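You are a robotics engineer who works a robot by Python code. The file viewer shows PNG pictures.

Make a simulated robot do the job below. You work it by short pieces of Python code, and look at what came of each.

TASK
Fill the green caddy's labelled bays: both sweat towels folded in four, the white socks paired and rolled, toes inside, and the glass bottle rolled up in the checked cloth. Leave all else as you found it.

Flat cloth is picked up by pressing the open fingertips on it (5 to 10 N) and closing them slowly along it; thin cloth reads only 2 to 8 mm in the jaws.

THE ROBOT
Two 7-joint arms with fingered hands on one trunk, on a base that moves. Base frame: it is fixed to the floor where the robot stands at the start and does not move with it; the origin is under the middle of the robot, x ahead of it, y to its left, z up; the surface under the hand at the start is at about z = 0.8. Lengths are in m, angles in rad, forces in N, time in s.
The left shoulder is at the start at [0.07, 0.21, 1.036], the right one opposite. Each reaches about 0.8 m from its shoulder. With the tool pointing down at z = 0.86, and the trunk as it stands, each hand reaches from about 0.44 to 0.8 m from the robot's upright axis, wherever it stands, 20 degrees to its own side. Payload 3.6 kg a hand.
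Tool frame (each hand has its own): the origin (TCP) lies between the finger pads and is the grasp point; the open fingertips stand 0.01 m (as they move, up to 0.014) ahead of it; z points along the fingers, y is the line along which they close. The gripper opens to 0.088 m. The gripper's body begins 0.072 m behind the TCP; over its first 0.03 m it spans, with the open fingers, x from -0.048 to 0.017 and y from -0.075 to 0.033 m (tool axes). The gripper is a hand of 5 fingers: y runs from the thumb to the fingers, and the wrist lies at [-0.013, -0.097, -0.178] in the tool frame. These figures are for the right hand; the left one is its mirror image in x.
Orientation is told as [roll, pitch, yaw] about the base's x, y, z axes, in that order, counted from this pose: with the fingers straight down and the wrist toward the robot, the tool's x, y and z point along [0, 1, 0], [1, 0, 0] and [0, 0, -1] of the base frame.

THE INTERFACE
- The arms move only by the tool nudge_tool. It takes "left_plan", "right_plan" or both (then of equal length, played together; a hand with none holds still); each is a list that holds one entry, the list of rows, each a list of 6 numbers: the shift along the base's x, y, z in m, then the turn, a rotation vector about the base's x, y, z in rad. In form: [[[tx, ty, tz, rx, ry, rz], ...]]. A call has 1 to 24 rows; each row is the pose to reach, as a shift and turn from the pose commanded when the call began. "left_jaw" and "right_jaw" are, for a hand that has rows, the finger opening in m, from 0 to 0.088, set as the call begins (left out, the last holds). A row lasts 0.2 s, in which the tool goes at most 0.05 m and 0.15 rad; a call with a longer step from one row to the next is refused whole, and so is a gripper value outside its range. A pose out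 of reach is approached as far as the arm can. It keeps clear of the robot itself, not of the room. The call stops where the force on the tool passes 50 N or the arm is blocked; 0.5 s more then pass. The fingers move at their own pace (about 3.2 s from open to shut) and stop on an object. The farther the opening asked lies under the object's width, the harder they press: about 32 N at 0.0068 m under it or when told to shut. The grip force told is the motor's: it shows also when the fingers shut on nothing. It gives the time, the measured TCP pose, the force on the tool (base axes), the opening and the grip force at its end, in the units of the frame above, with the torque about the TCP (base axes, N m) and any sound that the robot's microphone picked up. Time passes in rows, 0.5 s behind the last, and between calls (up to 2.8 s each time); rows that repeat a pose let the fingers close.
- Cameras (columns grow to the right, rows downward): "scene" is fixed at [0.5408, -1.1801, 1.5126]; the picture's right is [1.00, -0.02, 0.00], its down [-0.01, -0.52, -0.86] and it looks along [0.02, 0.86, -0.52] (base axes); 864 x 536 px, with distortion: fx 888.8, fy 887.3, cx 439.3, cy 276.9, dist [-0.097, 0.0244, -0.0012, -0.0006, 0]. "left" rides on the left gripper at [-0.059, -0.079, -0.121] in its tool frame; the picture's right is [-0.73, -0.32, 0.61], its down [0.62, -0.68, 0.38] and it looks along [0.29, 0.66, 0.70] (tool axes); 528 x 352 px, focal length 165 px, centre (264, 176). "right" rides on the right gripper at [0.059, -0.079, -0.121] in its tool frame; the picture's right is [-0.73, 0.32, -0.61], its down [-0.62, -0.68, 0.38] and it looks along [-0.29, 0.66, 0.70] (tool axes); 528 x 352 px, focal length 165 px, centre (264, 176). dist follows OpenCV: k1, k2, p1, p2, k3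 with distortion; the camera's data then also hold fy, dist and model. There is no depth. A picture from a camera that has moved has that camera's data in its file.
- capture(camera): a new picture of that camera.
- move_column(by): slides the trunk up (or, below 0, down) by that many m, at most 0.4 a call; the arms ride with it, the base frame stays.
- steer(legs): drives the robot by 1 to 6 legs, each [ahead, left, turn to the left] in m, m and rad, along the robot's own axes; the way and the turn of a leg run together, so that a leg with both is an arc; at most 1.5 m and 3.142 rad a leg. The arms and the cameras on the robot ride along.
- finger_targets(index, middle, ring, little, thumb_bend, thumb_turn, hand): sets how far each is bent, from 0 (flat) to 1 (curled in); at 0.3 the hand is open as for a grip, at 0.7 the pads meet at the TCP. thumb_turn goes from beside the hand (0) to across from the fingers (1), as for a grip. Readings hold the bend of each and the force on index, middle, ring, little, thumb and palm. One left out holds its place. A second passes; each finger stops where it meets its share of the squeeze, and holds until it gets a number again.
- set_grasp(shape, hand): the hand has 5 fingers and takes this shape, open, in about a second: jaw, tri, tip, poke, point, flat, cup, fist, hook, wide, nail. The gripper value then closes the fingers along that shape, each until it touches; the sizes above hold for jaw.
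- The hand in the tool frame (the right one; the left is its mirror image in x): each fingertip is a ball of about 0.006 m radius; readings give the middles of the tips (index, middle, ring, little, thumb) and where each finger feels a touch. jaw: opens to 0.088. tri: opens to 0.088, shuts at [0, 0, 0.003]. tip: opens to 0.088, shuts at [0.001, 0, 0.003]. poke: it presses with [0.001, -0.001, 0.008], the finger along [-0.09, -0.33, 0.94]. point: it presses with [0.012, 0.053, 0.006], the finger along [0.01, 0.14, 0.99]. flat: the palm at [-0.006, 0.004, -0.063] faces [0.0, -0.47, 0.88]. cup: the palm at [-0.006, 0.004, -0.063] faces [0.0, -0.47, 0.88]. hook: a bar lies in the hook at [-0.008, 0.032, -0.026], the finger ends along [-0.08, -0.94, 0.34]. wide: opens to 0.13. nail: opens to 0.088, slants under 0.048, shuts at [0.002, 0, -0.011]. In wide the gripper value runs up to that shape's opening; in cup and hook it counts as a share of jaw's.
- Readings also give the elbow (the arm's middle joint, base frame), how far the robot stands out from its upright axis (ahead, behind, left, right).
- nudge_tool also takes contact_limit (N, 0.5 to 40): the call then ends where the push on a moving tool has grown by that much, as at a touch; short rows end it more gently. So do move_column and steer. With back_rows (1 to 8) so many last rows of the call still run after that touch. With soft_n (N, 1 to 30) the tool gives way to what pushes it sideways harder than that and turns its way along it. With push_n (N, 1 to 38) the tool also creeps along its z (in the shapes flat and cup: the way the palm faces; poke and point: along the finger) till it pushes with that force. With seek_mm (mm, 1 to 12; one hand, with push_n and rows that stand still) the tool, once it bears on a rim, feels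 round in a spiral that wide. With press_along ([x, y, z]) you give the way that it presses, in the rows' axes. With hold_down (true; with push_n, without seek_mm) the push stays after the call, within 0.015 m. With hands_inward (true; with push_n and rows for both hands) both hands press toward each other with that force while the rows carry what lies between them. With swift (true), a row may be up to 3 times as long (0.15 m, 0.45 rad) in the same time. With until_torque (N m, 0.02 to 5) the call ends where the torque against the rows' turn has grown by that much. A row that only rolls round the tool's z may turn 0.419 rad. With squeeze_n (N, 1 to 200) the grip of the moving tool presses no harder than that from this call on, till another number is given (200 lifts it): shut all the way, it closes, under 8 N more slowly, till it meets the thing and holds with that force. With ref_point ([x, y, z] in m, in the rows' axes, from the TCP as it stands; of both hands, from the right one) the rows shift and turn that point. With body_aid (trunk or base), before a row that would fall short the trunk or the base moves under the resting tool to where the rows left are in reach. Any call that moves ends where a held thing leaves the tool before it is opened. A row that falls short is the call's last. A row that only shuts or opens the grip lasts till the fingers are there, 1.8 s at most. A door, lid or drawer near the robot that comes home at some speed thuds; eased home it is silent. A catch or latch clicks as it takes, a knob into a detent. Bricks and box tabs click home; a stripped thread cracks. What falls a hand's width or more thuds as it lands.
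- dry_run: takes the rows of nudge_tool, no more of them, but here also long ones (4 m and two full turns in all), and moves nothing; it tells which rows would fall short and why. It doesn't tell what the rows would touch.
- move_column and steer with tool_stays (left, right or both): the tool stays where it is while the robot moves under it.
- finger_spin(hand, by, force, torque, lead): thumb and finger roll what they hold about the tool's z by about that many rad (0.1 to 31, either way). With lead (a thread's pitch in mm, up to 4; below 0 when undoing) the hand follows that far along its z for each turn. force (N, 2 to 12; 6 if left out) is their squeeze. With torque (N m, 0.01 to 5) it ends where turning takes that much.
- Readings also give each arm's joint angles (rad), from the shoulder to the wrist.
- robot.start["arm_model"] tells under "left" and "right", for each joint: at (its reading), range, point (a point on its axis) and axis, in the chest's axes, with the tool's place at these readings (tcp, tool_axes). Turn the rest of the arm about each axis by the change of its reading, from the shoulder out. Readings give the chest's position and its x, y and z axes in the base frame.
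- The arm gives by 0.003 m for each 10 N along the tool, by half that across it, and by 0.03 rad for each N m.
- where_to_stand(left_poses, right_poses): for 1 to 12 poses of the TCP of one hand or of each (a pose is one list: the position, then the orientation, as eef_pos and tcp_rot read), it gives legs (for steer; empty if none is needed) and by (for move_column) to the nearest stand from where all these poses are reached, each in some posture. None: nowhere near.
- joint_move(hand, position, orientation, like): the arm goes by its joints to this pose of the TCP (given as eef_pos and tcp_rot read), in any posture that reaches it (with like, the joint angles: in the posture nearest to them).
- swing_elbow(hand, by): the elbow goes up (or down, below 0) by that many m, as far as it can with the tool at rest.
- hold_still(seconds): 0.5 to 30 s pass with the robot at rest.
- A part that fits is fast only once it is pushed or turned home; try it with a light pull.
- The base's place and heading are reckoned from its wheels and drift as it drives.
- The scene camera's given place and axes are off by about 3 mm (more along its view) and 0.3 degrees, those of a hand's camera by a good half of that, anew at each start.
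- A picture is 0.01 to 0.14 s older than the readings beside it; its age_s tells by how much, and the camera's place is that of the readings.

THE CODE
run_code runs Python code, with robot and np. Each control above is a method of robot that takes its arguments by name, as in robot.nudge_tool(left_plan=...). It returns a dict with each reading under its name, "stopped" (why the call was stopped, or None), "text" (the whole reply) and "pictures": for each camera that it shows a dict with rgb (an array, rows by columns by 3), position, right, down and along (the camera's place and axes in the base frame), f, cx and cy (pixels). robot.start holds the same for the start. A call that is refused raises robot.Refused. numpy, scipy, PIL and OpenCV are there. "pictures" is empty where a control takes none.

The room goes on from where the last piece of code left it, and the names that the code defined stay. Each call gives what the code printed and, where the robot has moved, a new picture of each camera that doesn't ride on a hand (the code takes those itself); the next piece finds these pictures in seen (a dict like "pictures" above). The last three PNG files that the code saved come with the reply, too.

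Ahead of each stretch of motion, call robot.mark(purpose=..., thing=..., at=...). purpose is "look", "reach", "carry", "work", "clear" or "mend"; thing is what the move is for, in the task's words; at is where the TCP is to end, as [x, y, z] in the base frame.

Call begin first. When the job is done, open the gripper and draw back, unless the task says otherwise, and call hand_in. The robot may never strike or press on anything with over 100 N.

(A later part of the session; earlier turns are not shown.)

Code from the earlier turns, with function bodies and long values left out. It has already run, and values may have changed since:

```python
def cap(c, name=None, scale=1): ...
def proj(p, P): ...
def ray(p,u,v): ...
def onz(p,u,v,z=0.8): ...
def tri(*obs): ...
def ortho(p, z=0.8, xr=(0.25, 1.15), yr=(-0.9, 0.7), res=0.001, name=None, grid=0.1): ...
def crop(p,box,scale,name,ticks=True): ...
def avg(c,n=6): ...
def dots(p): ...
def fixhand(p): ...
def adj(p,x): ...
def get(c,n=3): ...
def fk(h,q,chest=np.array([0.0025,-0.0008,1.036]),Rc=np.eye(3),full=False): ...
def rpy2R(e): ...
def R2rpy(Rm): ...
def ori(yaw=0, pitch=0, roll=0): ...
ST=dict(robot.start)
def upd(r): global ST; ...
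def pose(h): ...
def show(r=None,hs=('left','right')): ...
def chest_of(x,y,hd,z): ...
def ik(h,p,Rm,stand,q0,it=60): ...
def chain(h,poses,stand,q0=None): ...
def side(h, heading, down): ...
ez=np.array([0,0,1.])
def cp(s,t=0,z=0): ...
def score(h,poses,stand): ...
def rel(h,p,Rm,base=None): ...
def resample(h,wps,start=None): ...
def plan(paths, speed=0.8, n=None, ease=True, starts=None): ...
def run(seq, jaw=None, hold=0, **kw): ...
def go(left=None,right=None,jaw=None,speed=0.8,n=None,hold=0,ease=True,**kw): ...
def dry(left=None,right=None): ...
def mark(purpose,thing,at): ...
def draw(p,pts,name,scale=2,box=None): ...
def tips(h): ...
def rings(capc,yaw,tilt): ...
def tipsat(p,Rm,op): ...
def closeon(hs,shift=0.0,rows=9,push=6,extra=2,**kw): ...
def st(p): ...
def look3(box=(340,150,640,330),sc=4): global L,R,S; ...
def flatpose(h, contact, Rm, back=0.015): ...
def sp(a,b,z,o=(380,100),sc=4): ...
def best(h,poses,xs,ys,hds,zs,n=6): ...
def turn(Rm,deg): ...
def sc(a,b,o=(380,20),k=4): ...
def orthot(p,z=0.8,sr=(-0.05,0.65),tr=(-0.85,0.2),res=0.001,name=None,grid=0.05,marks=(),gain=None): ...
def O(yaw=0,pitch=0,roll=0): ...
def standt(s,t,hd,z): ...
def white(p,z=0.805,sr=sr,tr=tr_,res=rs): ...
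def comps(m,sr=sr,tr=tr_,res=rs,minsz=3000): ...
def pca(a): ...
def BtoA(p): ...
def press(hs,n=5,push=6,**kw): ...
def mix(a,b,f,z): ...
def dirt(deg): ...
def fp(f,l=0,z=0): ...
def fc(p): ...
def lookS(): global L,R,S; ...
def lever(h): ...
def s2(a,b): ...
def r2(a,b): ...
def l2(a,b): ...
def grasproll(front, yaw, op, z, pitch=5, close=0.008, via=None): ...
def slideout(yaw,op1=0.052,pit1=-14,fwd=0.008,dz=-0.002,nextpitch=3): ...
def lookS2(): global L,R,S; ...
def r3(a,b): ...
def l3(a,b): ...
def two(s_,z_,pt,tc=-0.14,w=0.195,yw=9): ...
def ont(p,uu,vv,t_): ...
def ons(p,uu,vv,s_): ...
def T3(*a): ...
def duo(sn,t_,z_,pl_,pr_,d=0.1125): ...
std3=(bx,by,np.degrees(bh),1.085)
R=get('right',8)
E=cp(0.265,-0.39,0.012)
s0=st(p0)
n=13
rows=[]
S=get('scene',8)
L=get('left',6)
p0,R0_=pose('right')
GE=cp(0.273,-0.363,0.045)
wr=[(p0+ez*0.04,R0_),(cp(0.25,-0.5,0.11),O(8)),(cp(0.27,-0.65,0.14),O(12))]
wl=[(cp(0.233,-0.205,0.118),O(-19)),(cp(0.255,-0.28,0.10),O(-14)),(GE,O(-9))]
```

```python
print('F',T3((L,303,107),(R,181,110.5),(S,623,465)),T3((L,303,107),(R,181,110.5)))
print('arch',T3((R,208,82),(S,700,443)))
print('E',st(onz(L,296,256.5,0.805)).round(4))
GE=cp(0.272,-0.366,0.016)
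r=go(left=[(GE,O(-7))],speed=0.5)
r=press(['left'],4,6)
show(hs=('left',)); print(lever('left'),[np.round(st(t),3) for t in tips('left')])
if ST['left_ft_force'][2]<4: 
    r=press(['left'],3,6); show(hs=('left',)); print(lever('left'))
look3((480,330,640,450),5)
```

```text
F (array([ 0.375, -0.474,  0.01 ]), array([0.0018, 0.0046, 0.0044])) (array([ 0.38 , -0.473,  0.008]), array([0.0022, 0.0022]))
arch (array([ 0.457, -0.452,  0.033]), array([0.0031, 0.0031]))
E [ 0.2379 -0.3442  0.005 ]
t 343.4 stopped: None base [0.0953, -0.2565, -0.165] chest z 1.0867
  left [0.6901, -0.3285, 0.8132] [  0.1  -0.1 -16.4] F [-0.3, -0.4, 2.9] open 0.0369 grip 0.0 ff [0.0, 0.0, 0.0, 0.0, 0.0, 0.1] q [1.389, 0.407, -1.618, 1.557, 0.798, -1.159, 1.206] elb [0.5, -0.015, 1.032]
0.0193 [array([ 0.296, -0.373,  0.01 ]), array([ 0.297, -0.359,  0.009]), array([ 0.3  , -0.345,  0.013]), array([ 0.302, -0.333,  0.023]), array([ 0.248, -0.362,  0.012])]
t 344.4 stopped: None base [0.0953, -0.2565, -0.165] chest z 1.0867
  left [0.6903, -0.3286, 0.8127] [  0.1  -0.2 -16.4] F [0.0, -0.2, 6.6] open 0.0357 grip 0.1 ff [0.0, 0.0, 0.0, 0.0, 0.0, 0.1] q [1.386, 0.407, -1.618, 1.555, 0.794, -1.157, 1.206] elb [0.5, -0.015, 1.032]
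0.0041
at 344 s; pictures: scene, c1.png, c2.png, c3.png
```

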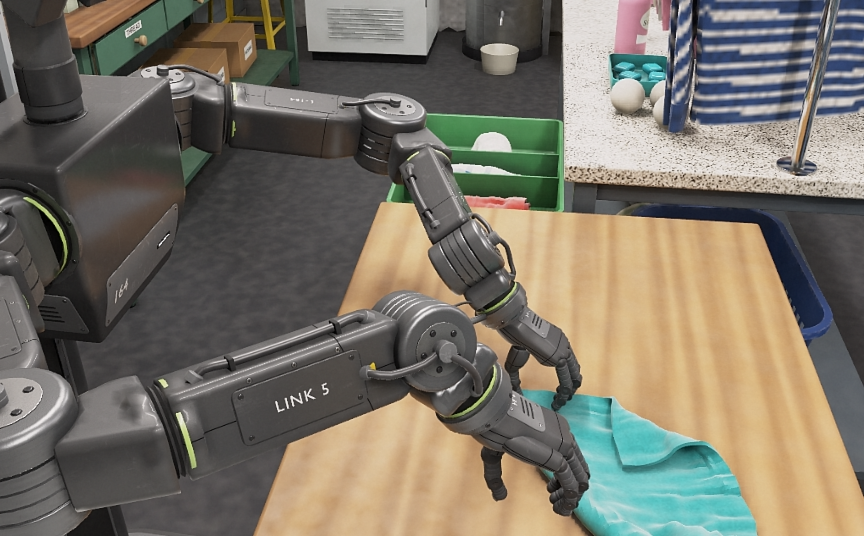

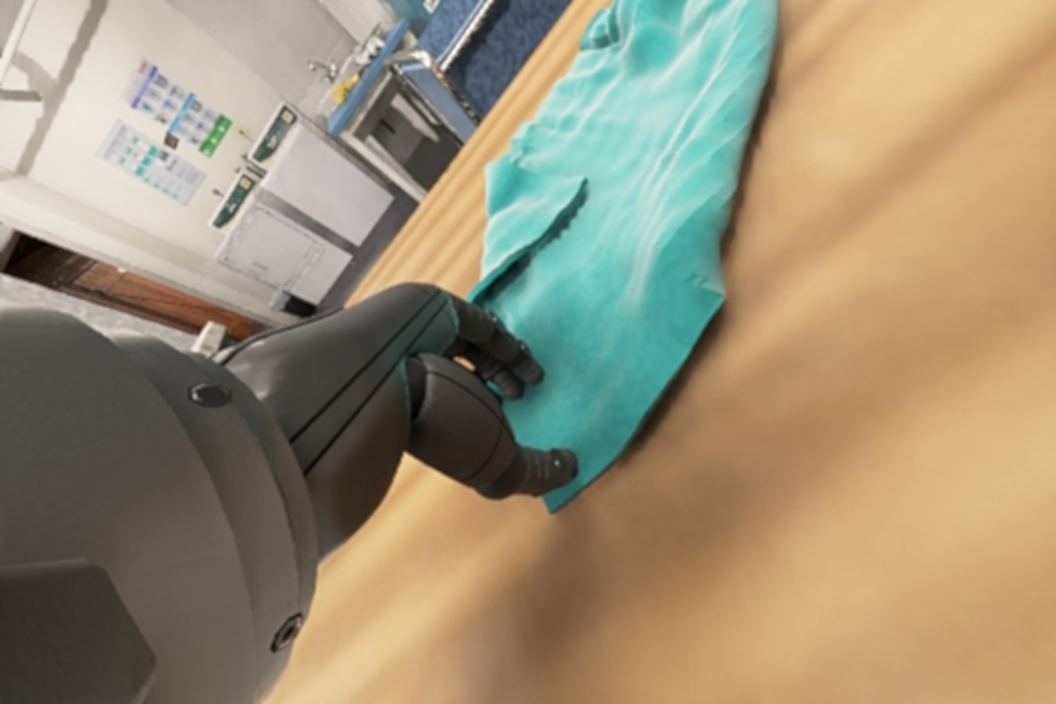

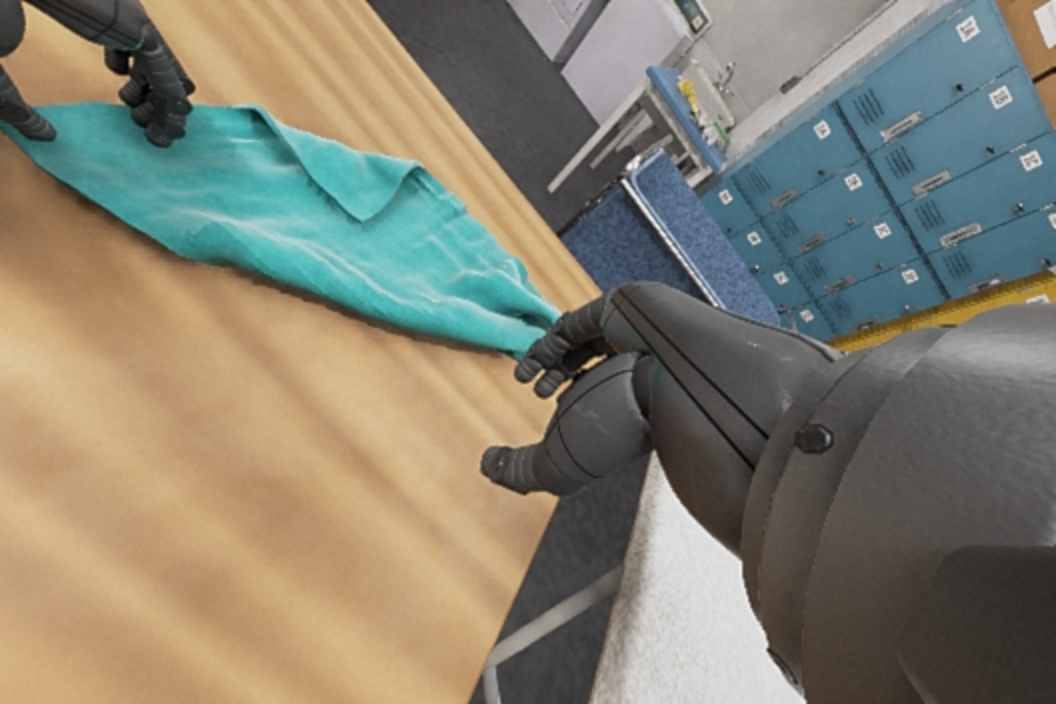

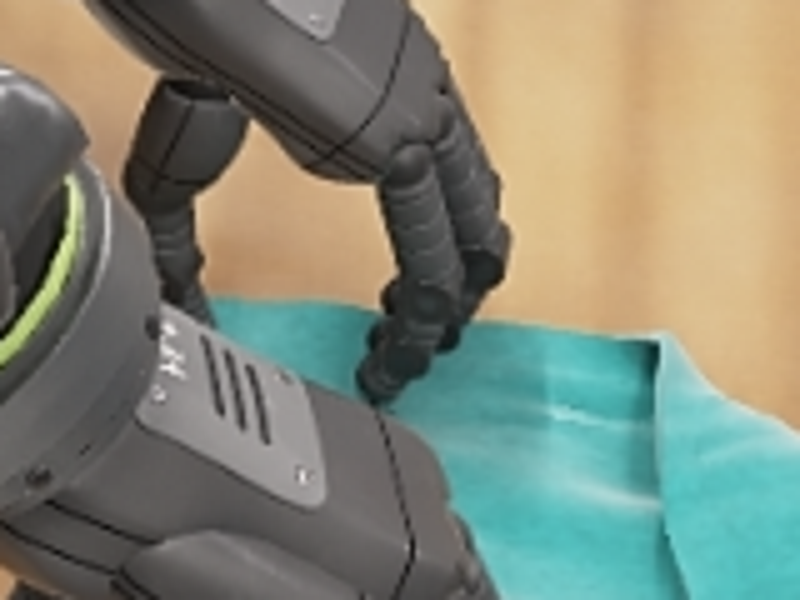

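```python
r=closeon(['left'],shift=0.014,rows=6,extra=2,squeeze_n=20)
show(hs=('left',))
pl,Rl_=pose('left')
mark('work','teal sweat towel',cp(0.25,-0.31,0.29))
wl=[(pl+ez*0.03,Rl_),(cp(0.265,-0.335,0.15),O(-25,3)),(cp(0.25,-0.31,0.29),O(-50,12))]
print(score('left',wl,std3))
r=go(left=wl,speed=0.7)
show(hs=('left',))
look3((440,100,800,536),2)
```

```text
t 346.6 stopped: None base [0.0953, -0.2565, -0.165] chest z 1.0867
  left [0.7028, -0.3326, 0.8131] [  0.    0.  -16.4] F [-1.9, -0.6, 4.7] open 0.0 grip 20.0 ff [0.1, 0.0, 0.1, 0.0, 0.1, 0.1] q [1.386, 0.377, -1.609, 1.484, 0.815, -1.134, 1.164] elb [0.501, -0.024, 1.031]
[0.3194 0.3837 0.3909]
t 349.3 stopped: None base [0.0953, -0.2565, -0.165] chest z 1.0851
  left [0.6769, -0.2697, 1.0881] [ -0.2 -11.9 -58.7] F [0.2, -0.9, -0.7] open 0.0 grip 19.8 ff [0.0, 0.1, 0.0, 0.0, 0.0, 0.0] q [1.688, 0.714, -1.229, 1.627, 1.618, -1.129, 0.093] elb [0.473, 0.076, 1.124]
at 350 s; pictures: scene, c1.png, c2.png, c3.png
```

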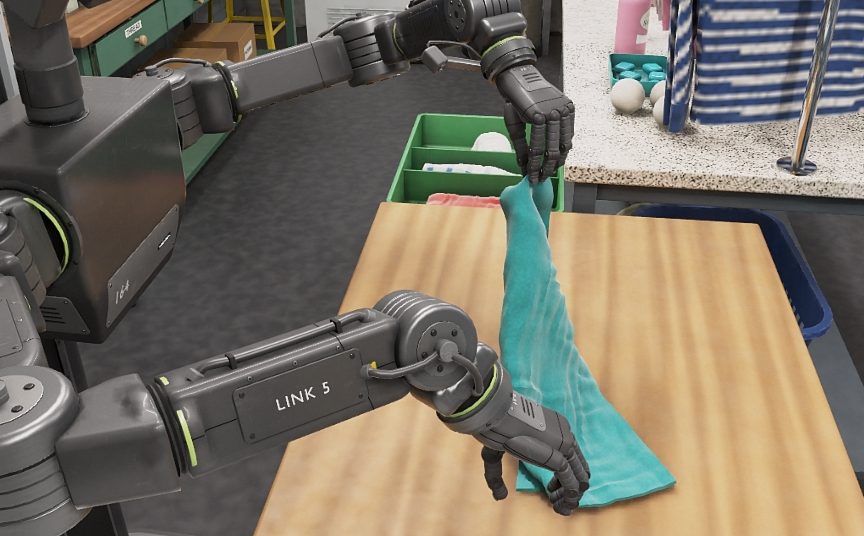

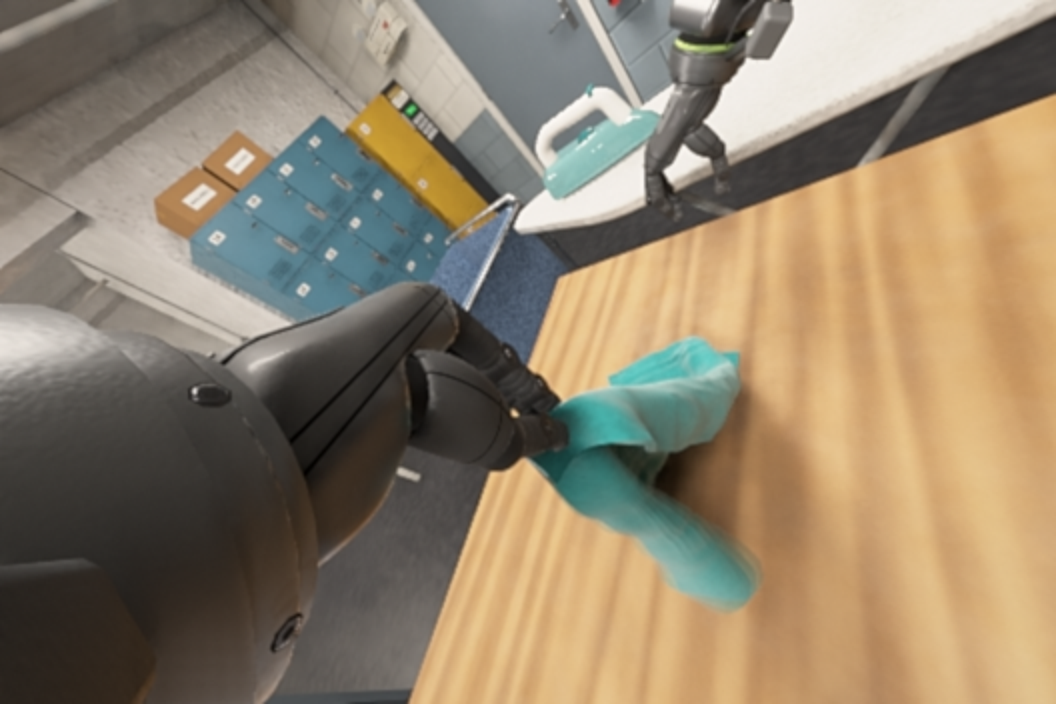

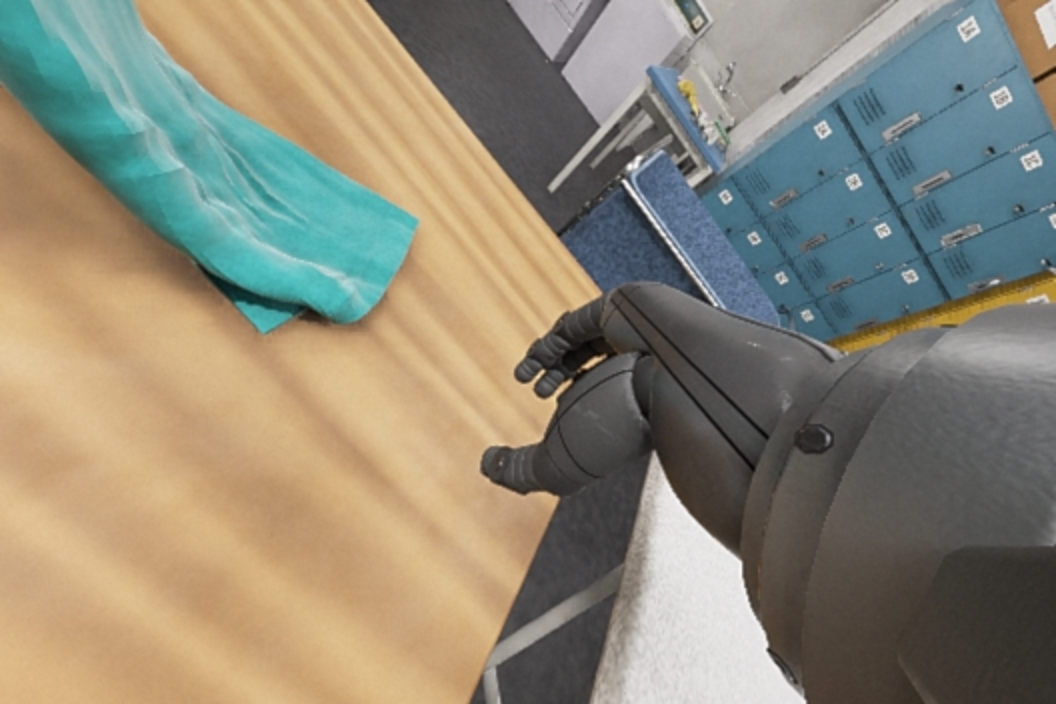

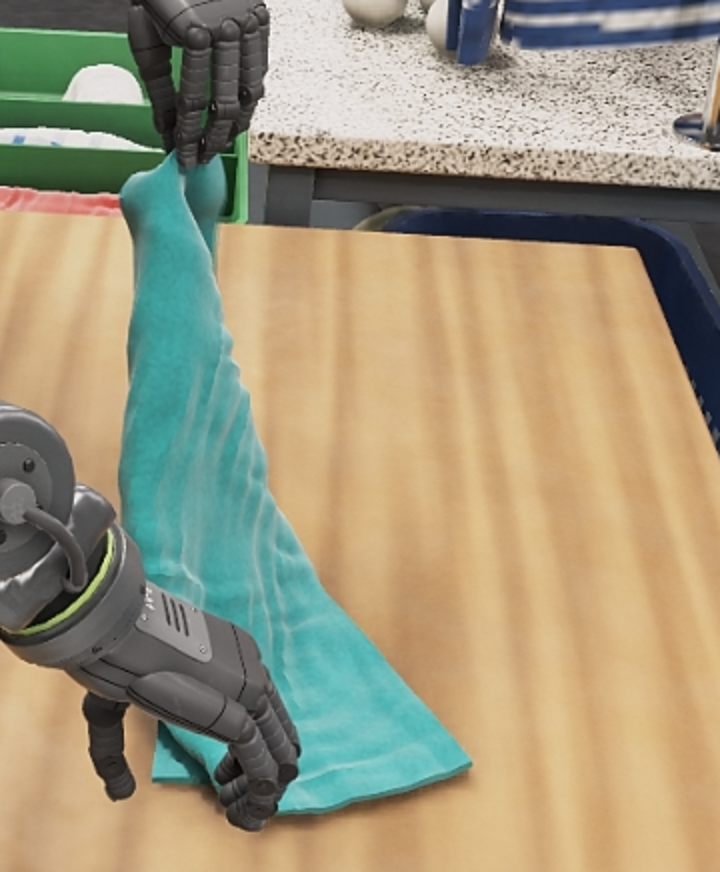

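```python
S=get('scene',4);L=get('left',1);R=get('right',6)
orthot(R,0.805,(0.15,0.5),(-0.6,-0.25),0.0004,'o1.png',0.025)
orthot(S,0.805,(0.15,0.5),(-0.6,-0.25),0.0004,'o2.png',0.025)
crop(L,(250,150,400,320),5,'o3.png')
```

```text
at 353 s; pictures: o1.png, o2.png, o3.png
```

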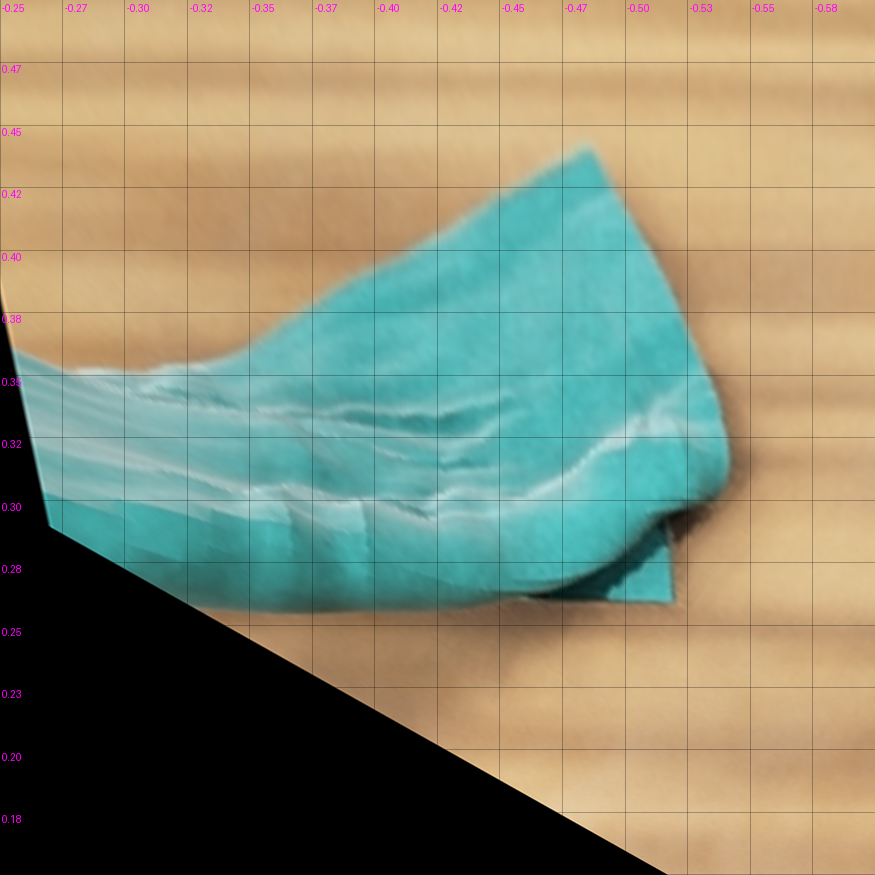

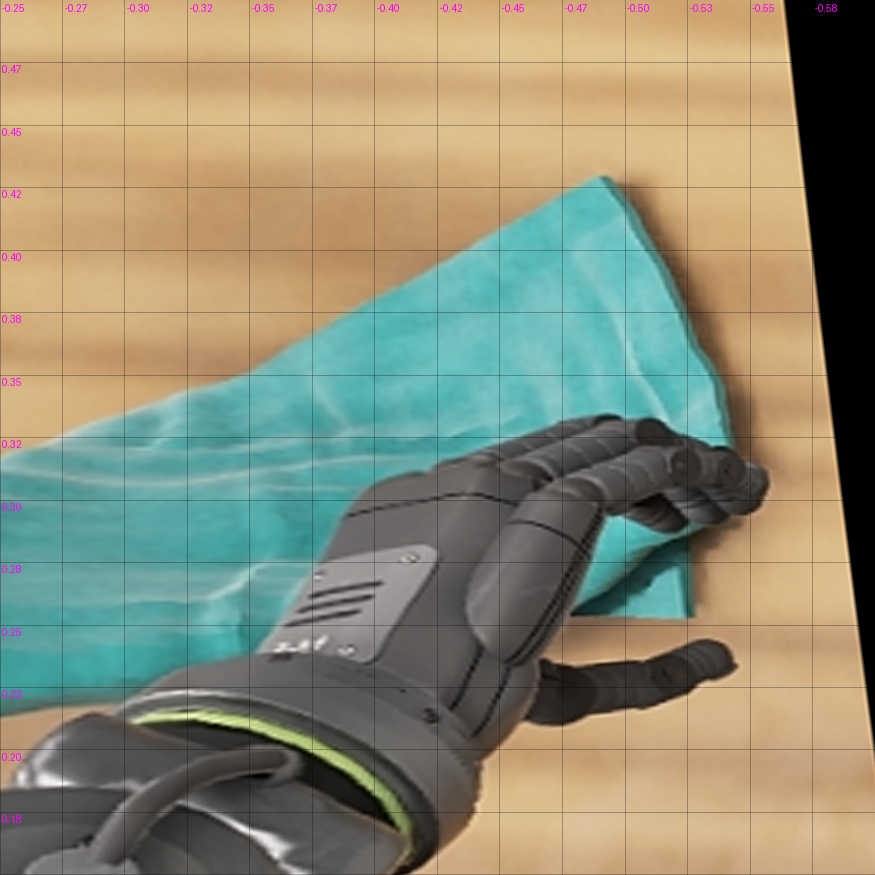

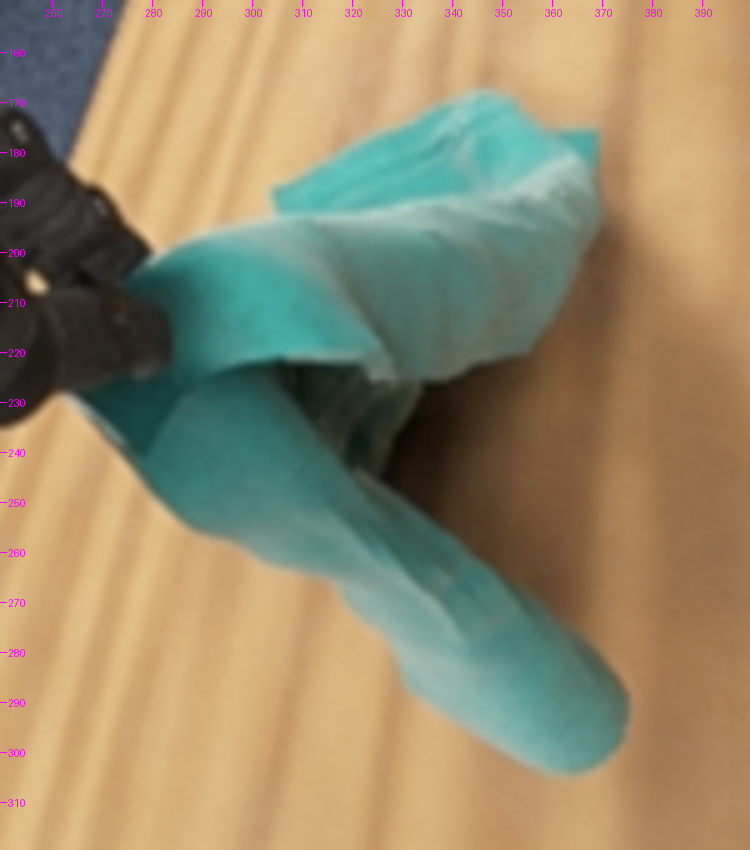

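```python
PG=cp(0.242,-0.506,0.016)
mark('reach','teal sweat towel',PG)
wr=[(cp(0.245,-0.56,0.075),O(8,-1)),(cp(0.238,-0.51,0.035),O(6,-2)),(PG,O(5,-2))]
print(score('right',wr+[(cp(0.175,-0.51,0.012),O(8,-2))],std3))
r=go(right=wr,speed=0.6)
r=press(['right'],4,4)
show(hs=('right',)); print(lever('right'),[np.round(st(t),3) for t in tips('right')])
look3((440,380,700,536),4)
```

```text
[0.3324 0.3073 0.311  0.2575]
t 356.8 stopped: None base [0.0953, -0.2565, -0.165] chest z 1.0849
  right [0.6378, -0.4631, 0.8144] [ 0.   1.9 -4. ] F [-0.6, -0.1, 2.2] open 0.0359 grip 0.1 ff [0.0, 0.0, 0.0, 0.1, 0.0, 0.1] q [1.504, 0.677, -1.765, 1.789, 0.873, -1.089, 1.246] elb [0.358, -0.686, 1.063]
0.0081 [array([ 0.265, -0.5  ,  0.011]), array([ 0.266, -0.513,  0.011]), array([ 0.267, -0.527,  0.013]), array([ 0.272, -0.54 ,  0.023]), array([ 0.217, -0.509,  0.013])]
at 357 s; pictures: scene, c1.png, c2.png, c3.png
```

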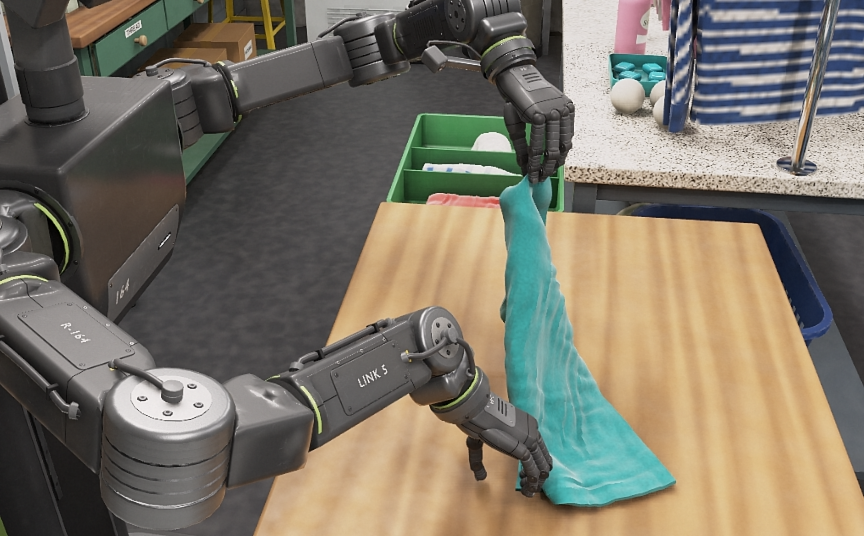

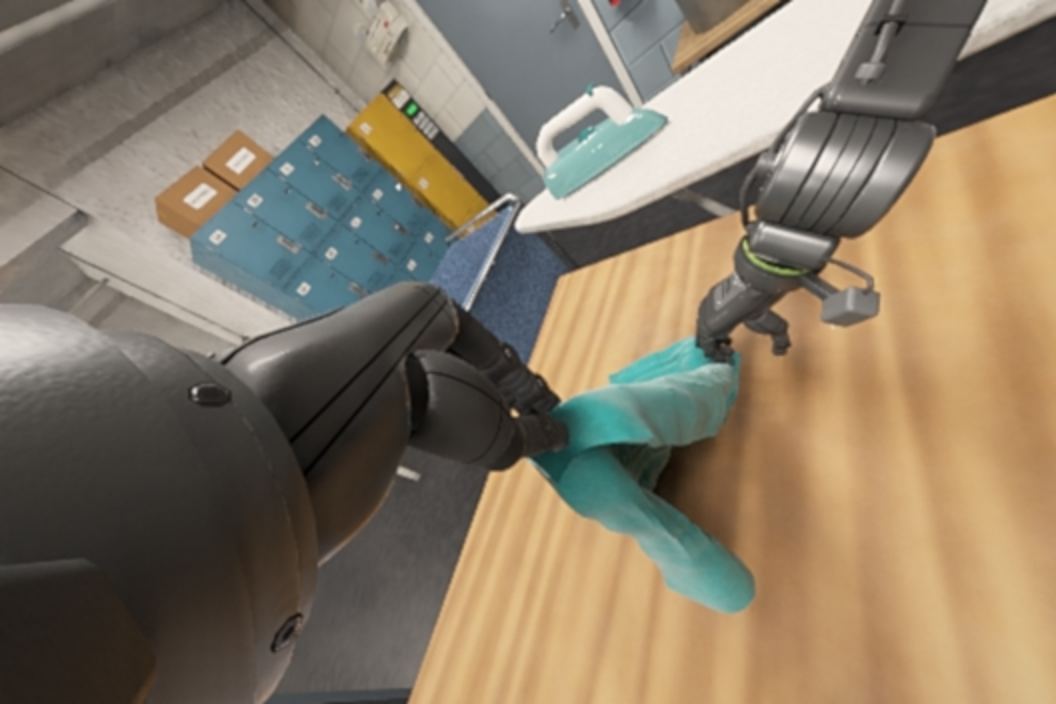

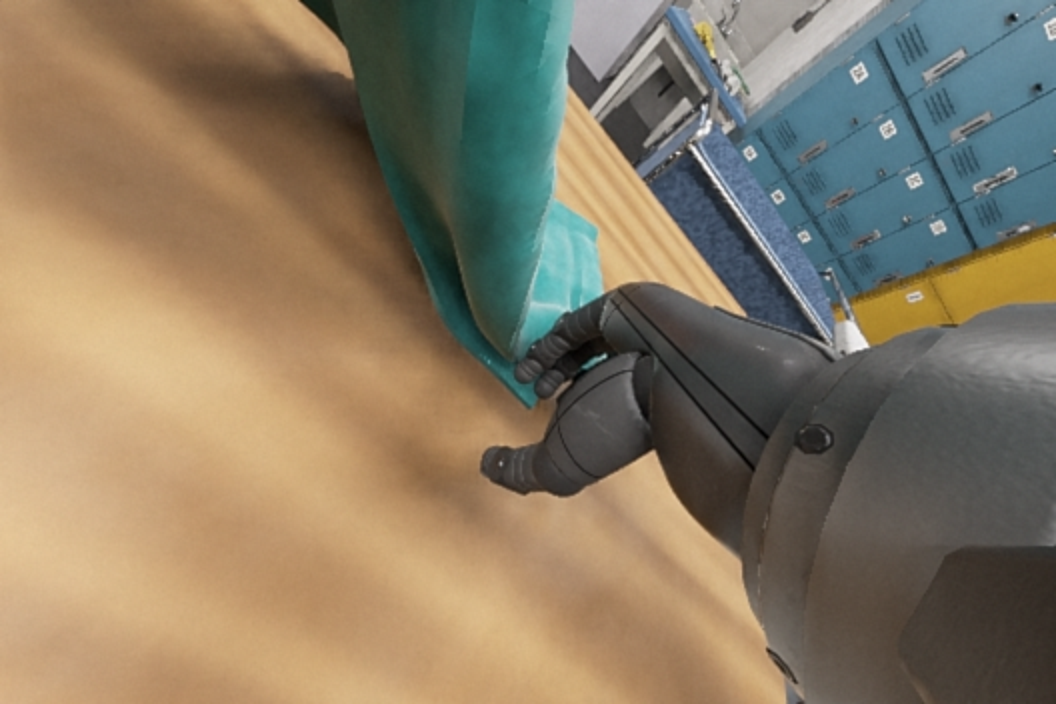

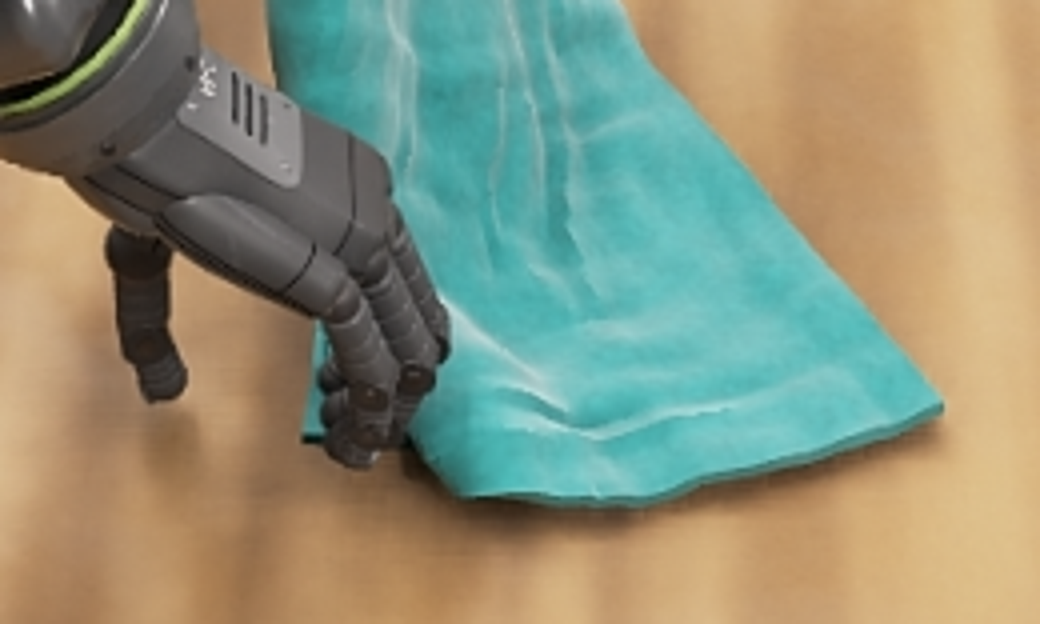

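```python
E=cp(0.157,-0.512,0.013)
mark('work','teal sweat towel',E)
p0,R0_=pose('right'); s0=st(p0)
fs=[0,0.1,0.3,0.55,0.8,0.95,1.0]
rows=[(cp(s0[0]+(0.157-s0[0])*f,s0[1]+(-0.512-s0[1])*f,s0[2]-0.0008),turn(R0_,5*f)) for f in fs]
r=run({'right':rows},push_n=4)
show(hs=('right',))
look3((400,360,700,536),3)
orthot(R,0.805,(0.12,0.42),(-0.6,-0.3),0.0004,'c1.png',0.025)
```

```text
t 358.7 stopped: None base [0.0953, -0.2565, -0.165] chest z 1.0849
  right [0.5537, -0.4553, 0.8135] [-0.1  1.8  1.1] F [1.0, 0.0, 1.4] open 0.0365 grip 0.0 ff [0.2, 0.0, 0.0, 0.0, 0.0, 0.1] q [1.471, 0.838, -1.77, 2.136, 0.756, -1.171, 1.328] elb [0.321, -0.719, 1.057]
at 359 s; pictures: scene, c2.png, c3.png, c1.png
```

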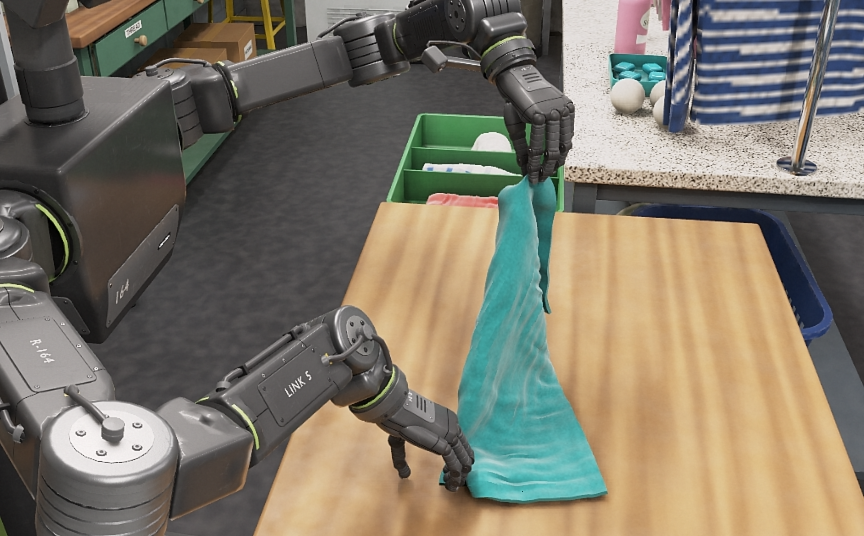

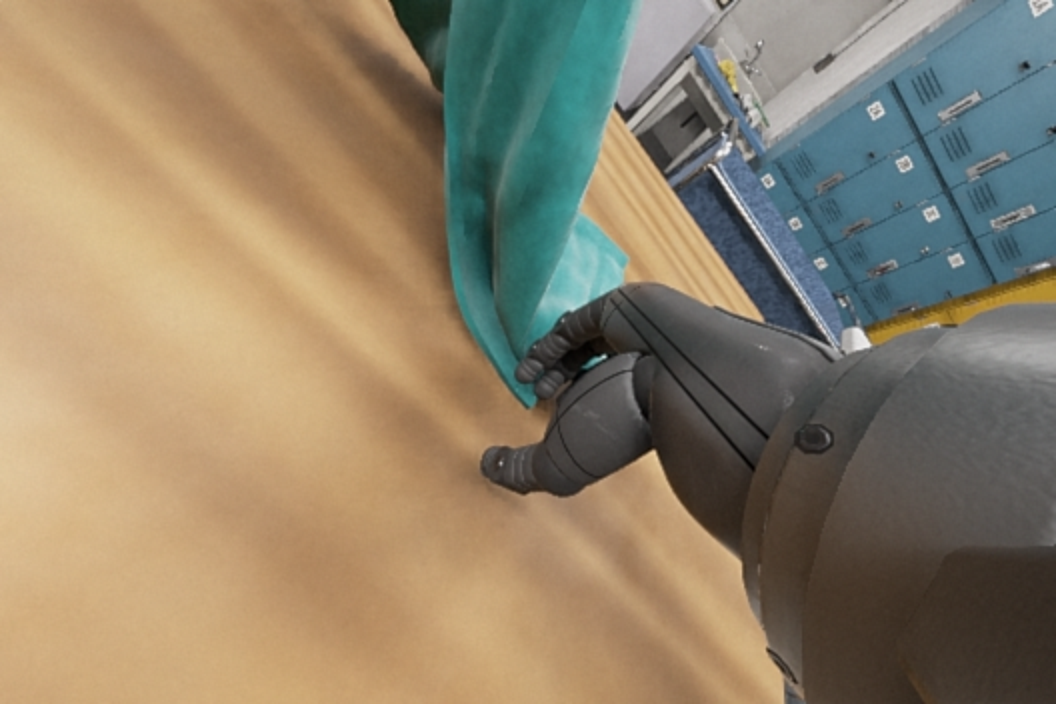

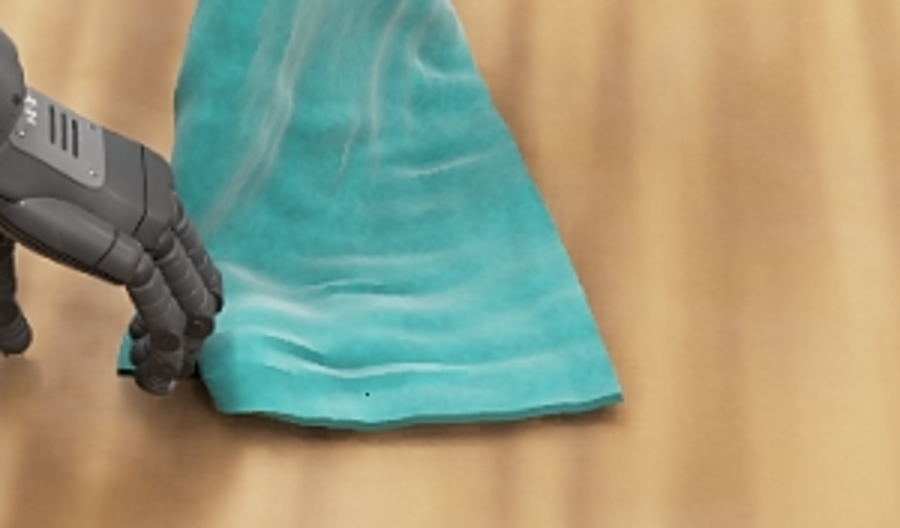

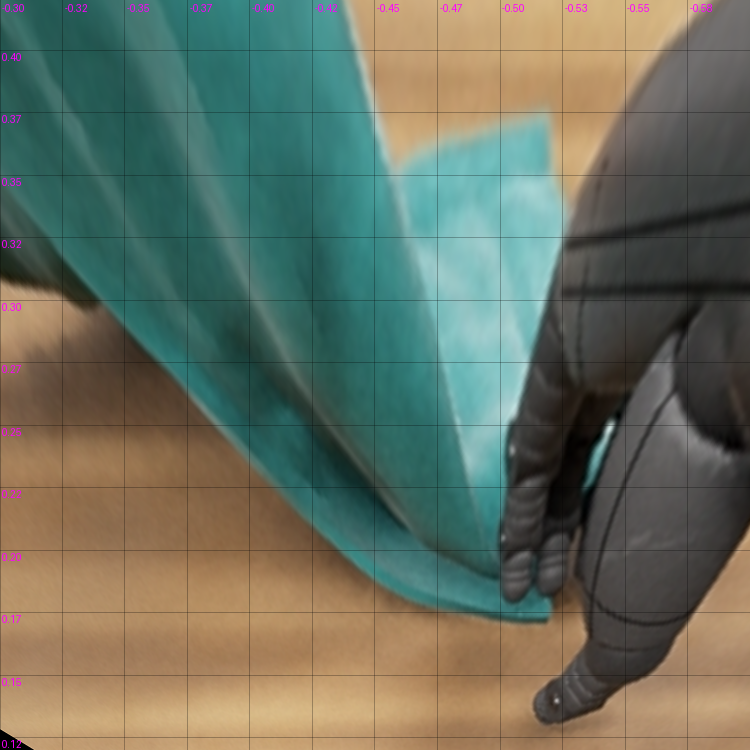

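```python
wl=[(cp(0.31,-0.33,0.305),O(-45,18)),(cp(0.385,-0.385,0.30),O(-38,26))]
print(score('left',wl,std3))
mark('work','teal sweat towel',wl[-1][0])
r=go(left=wl,speed=0.6)
show(hs=('left','right'))
look3((400,360,700,536),3)
orthot(R,0.805,(0.12,0.42),(-0.6,-0.3),0.0004,'c1.png',0.025)
```

```text
[0.4552 0.6088]
t 361.1 stopped: None base [0.0953, -0.2565, -0.165] chest z 1.0854
  left [0.7981, -0.3659, 1.0996] [  0.2 -26.1 -47.3] F [-1.8, 0.7, -0.8] open 0.0 grip 20.2 ff [0.1, 0.0, 0.0, 0.1, 0.0, 0.1] q [1.669, 0.351, -1.269, 1.121, 1.368, -0.817, 0.141] elb [0.505, -0.031, 1.123]
  right [0.5535, -0.4556, 0.8137] [-0.1  1.8  1.1] F [0.7, -0.2, 2.0] open 0.0363 grip 0.1 ff [0.0, 0.0, 0.0, 0.0, 0.0, 0.0] q [1.471, 0.838, -1.77, 2.138, 0.756, -1.171, 1.328] elb [0.321, -0.719, 1.058]
at 362 s; pictures: scene, c2.png, c3.png, c1.png
```

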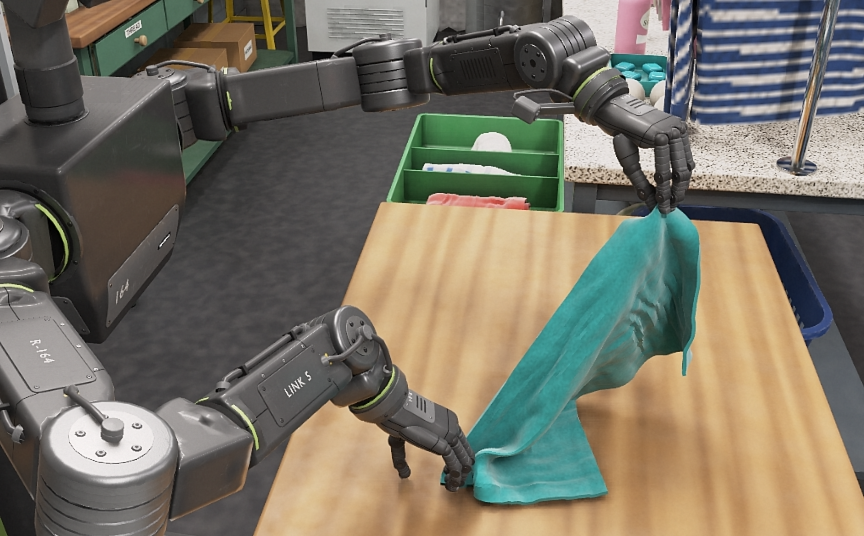

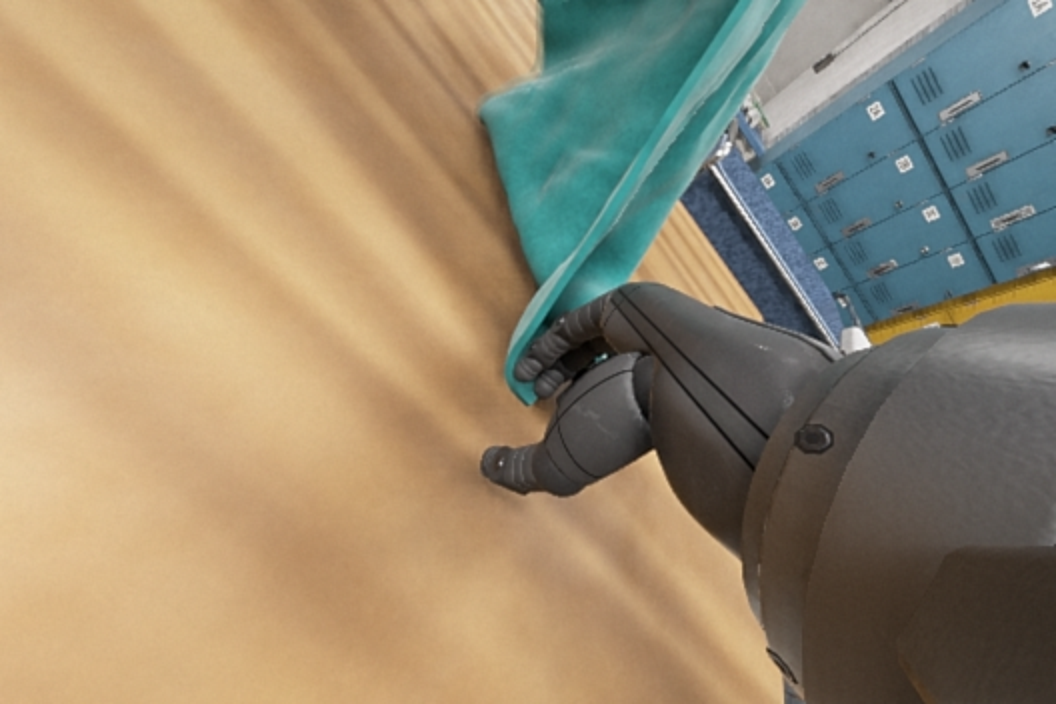

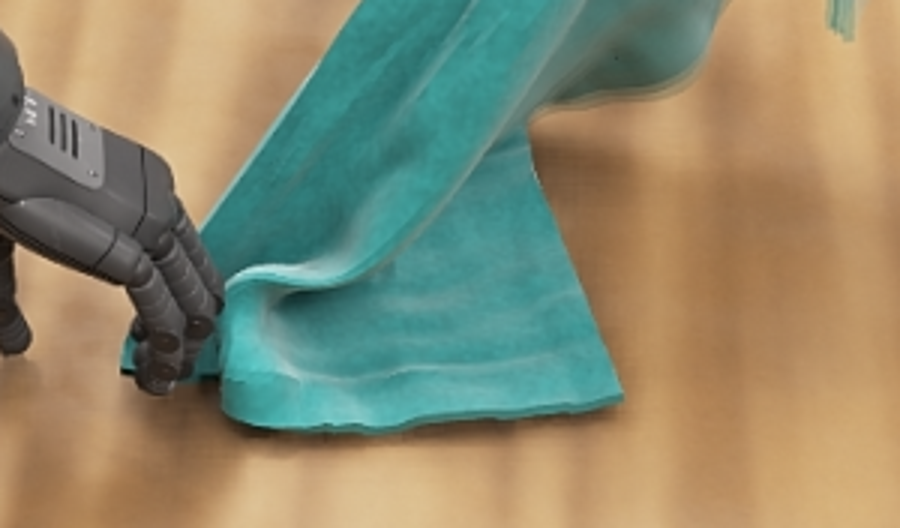

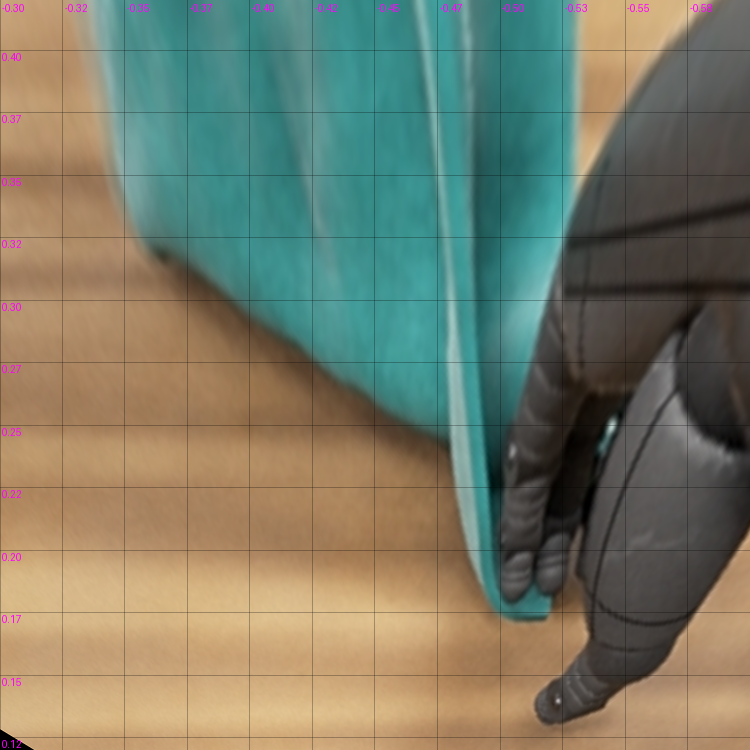

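```python
S=get('scene',1);L=get('left',1);R=get('right',1)
crop(S,(560,190,740,420),4,'o1.png')
crop(L,(130,100,480,352),3,'o2.png')
crop(R,(200,0,440,200),4,'o3.png')
```

```text
at 365 s; pictures: o1.png, o2.png, o3.png
```

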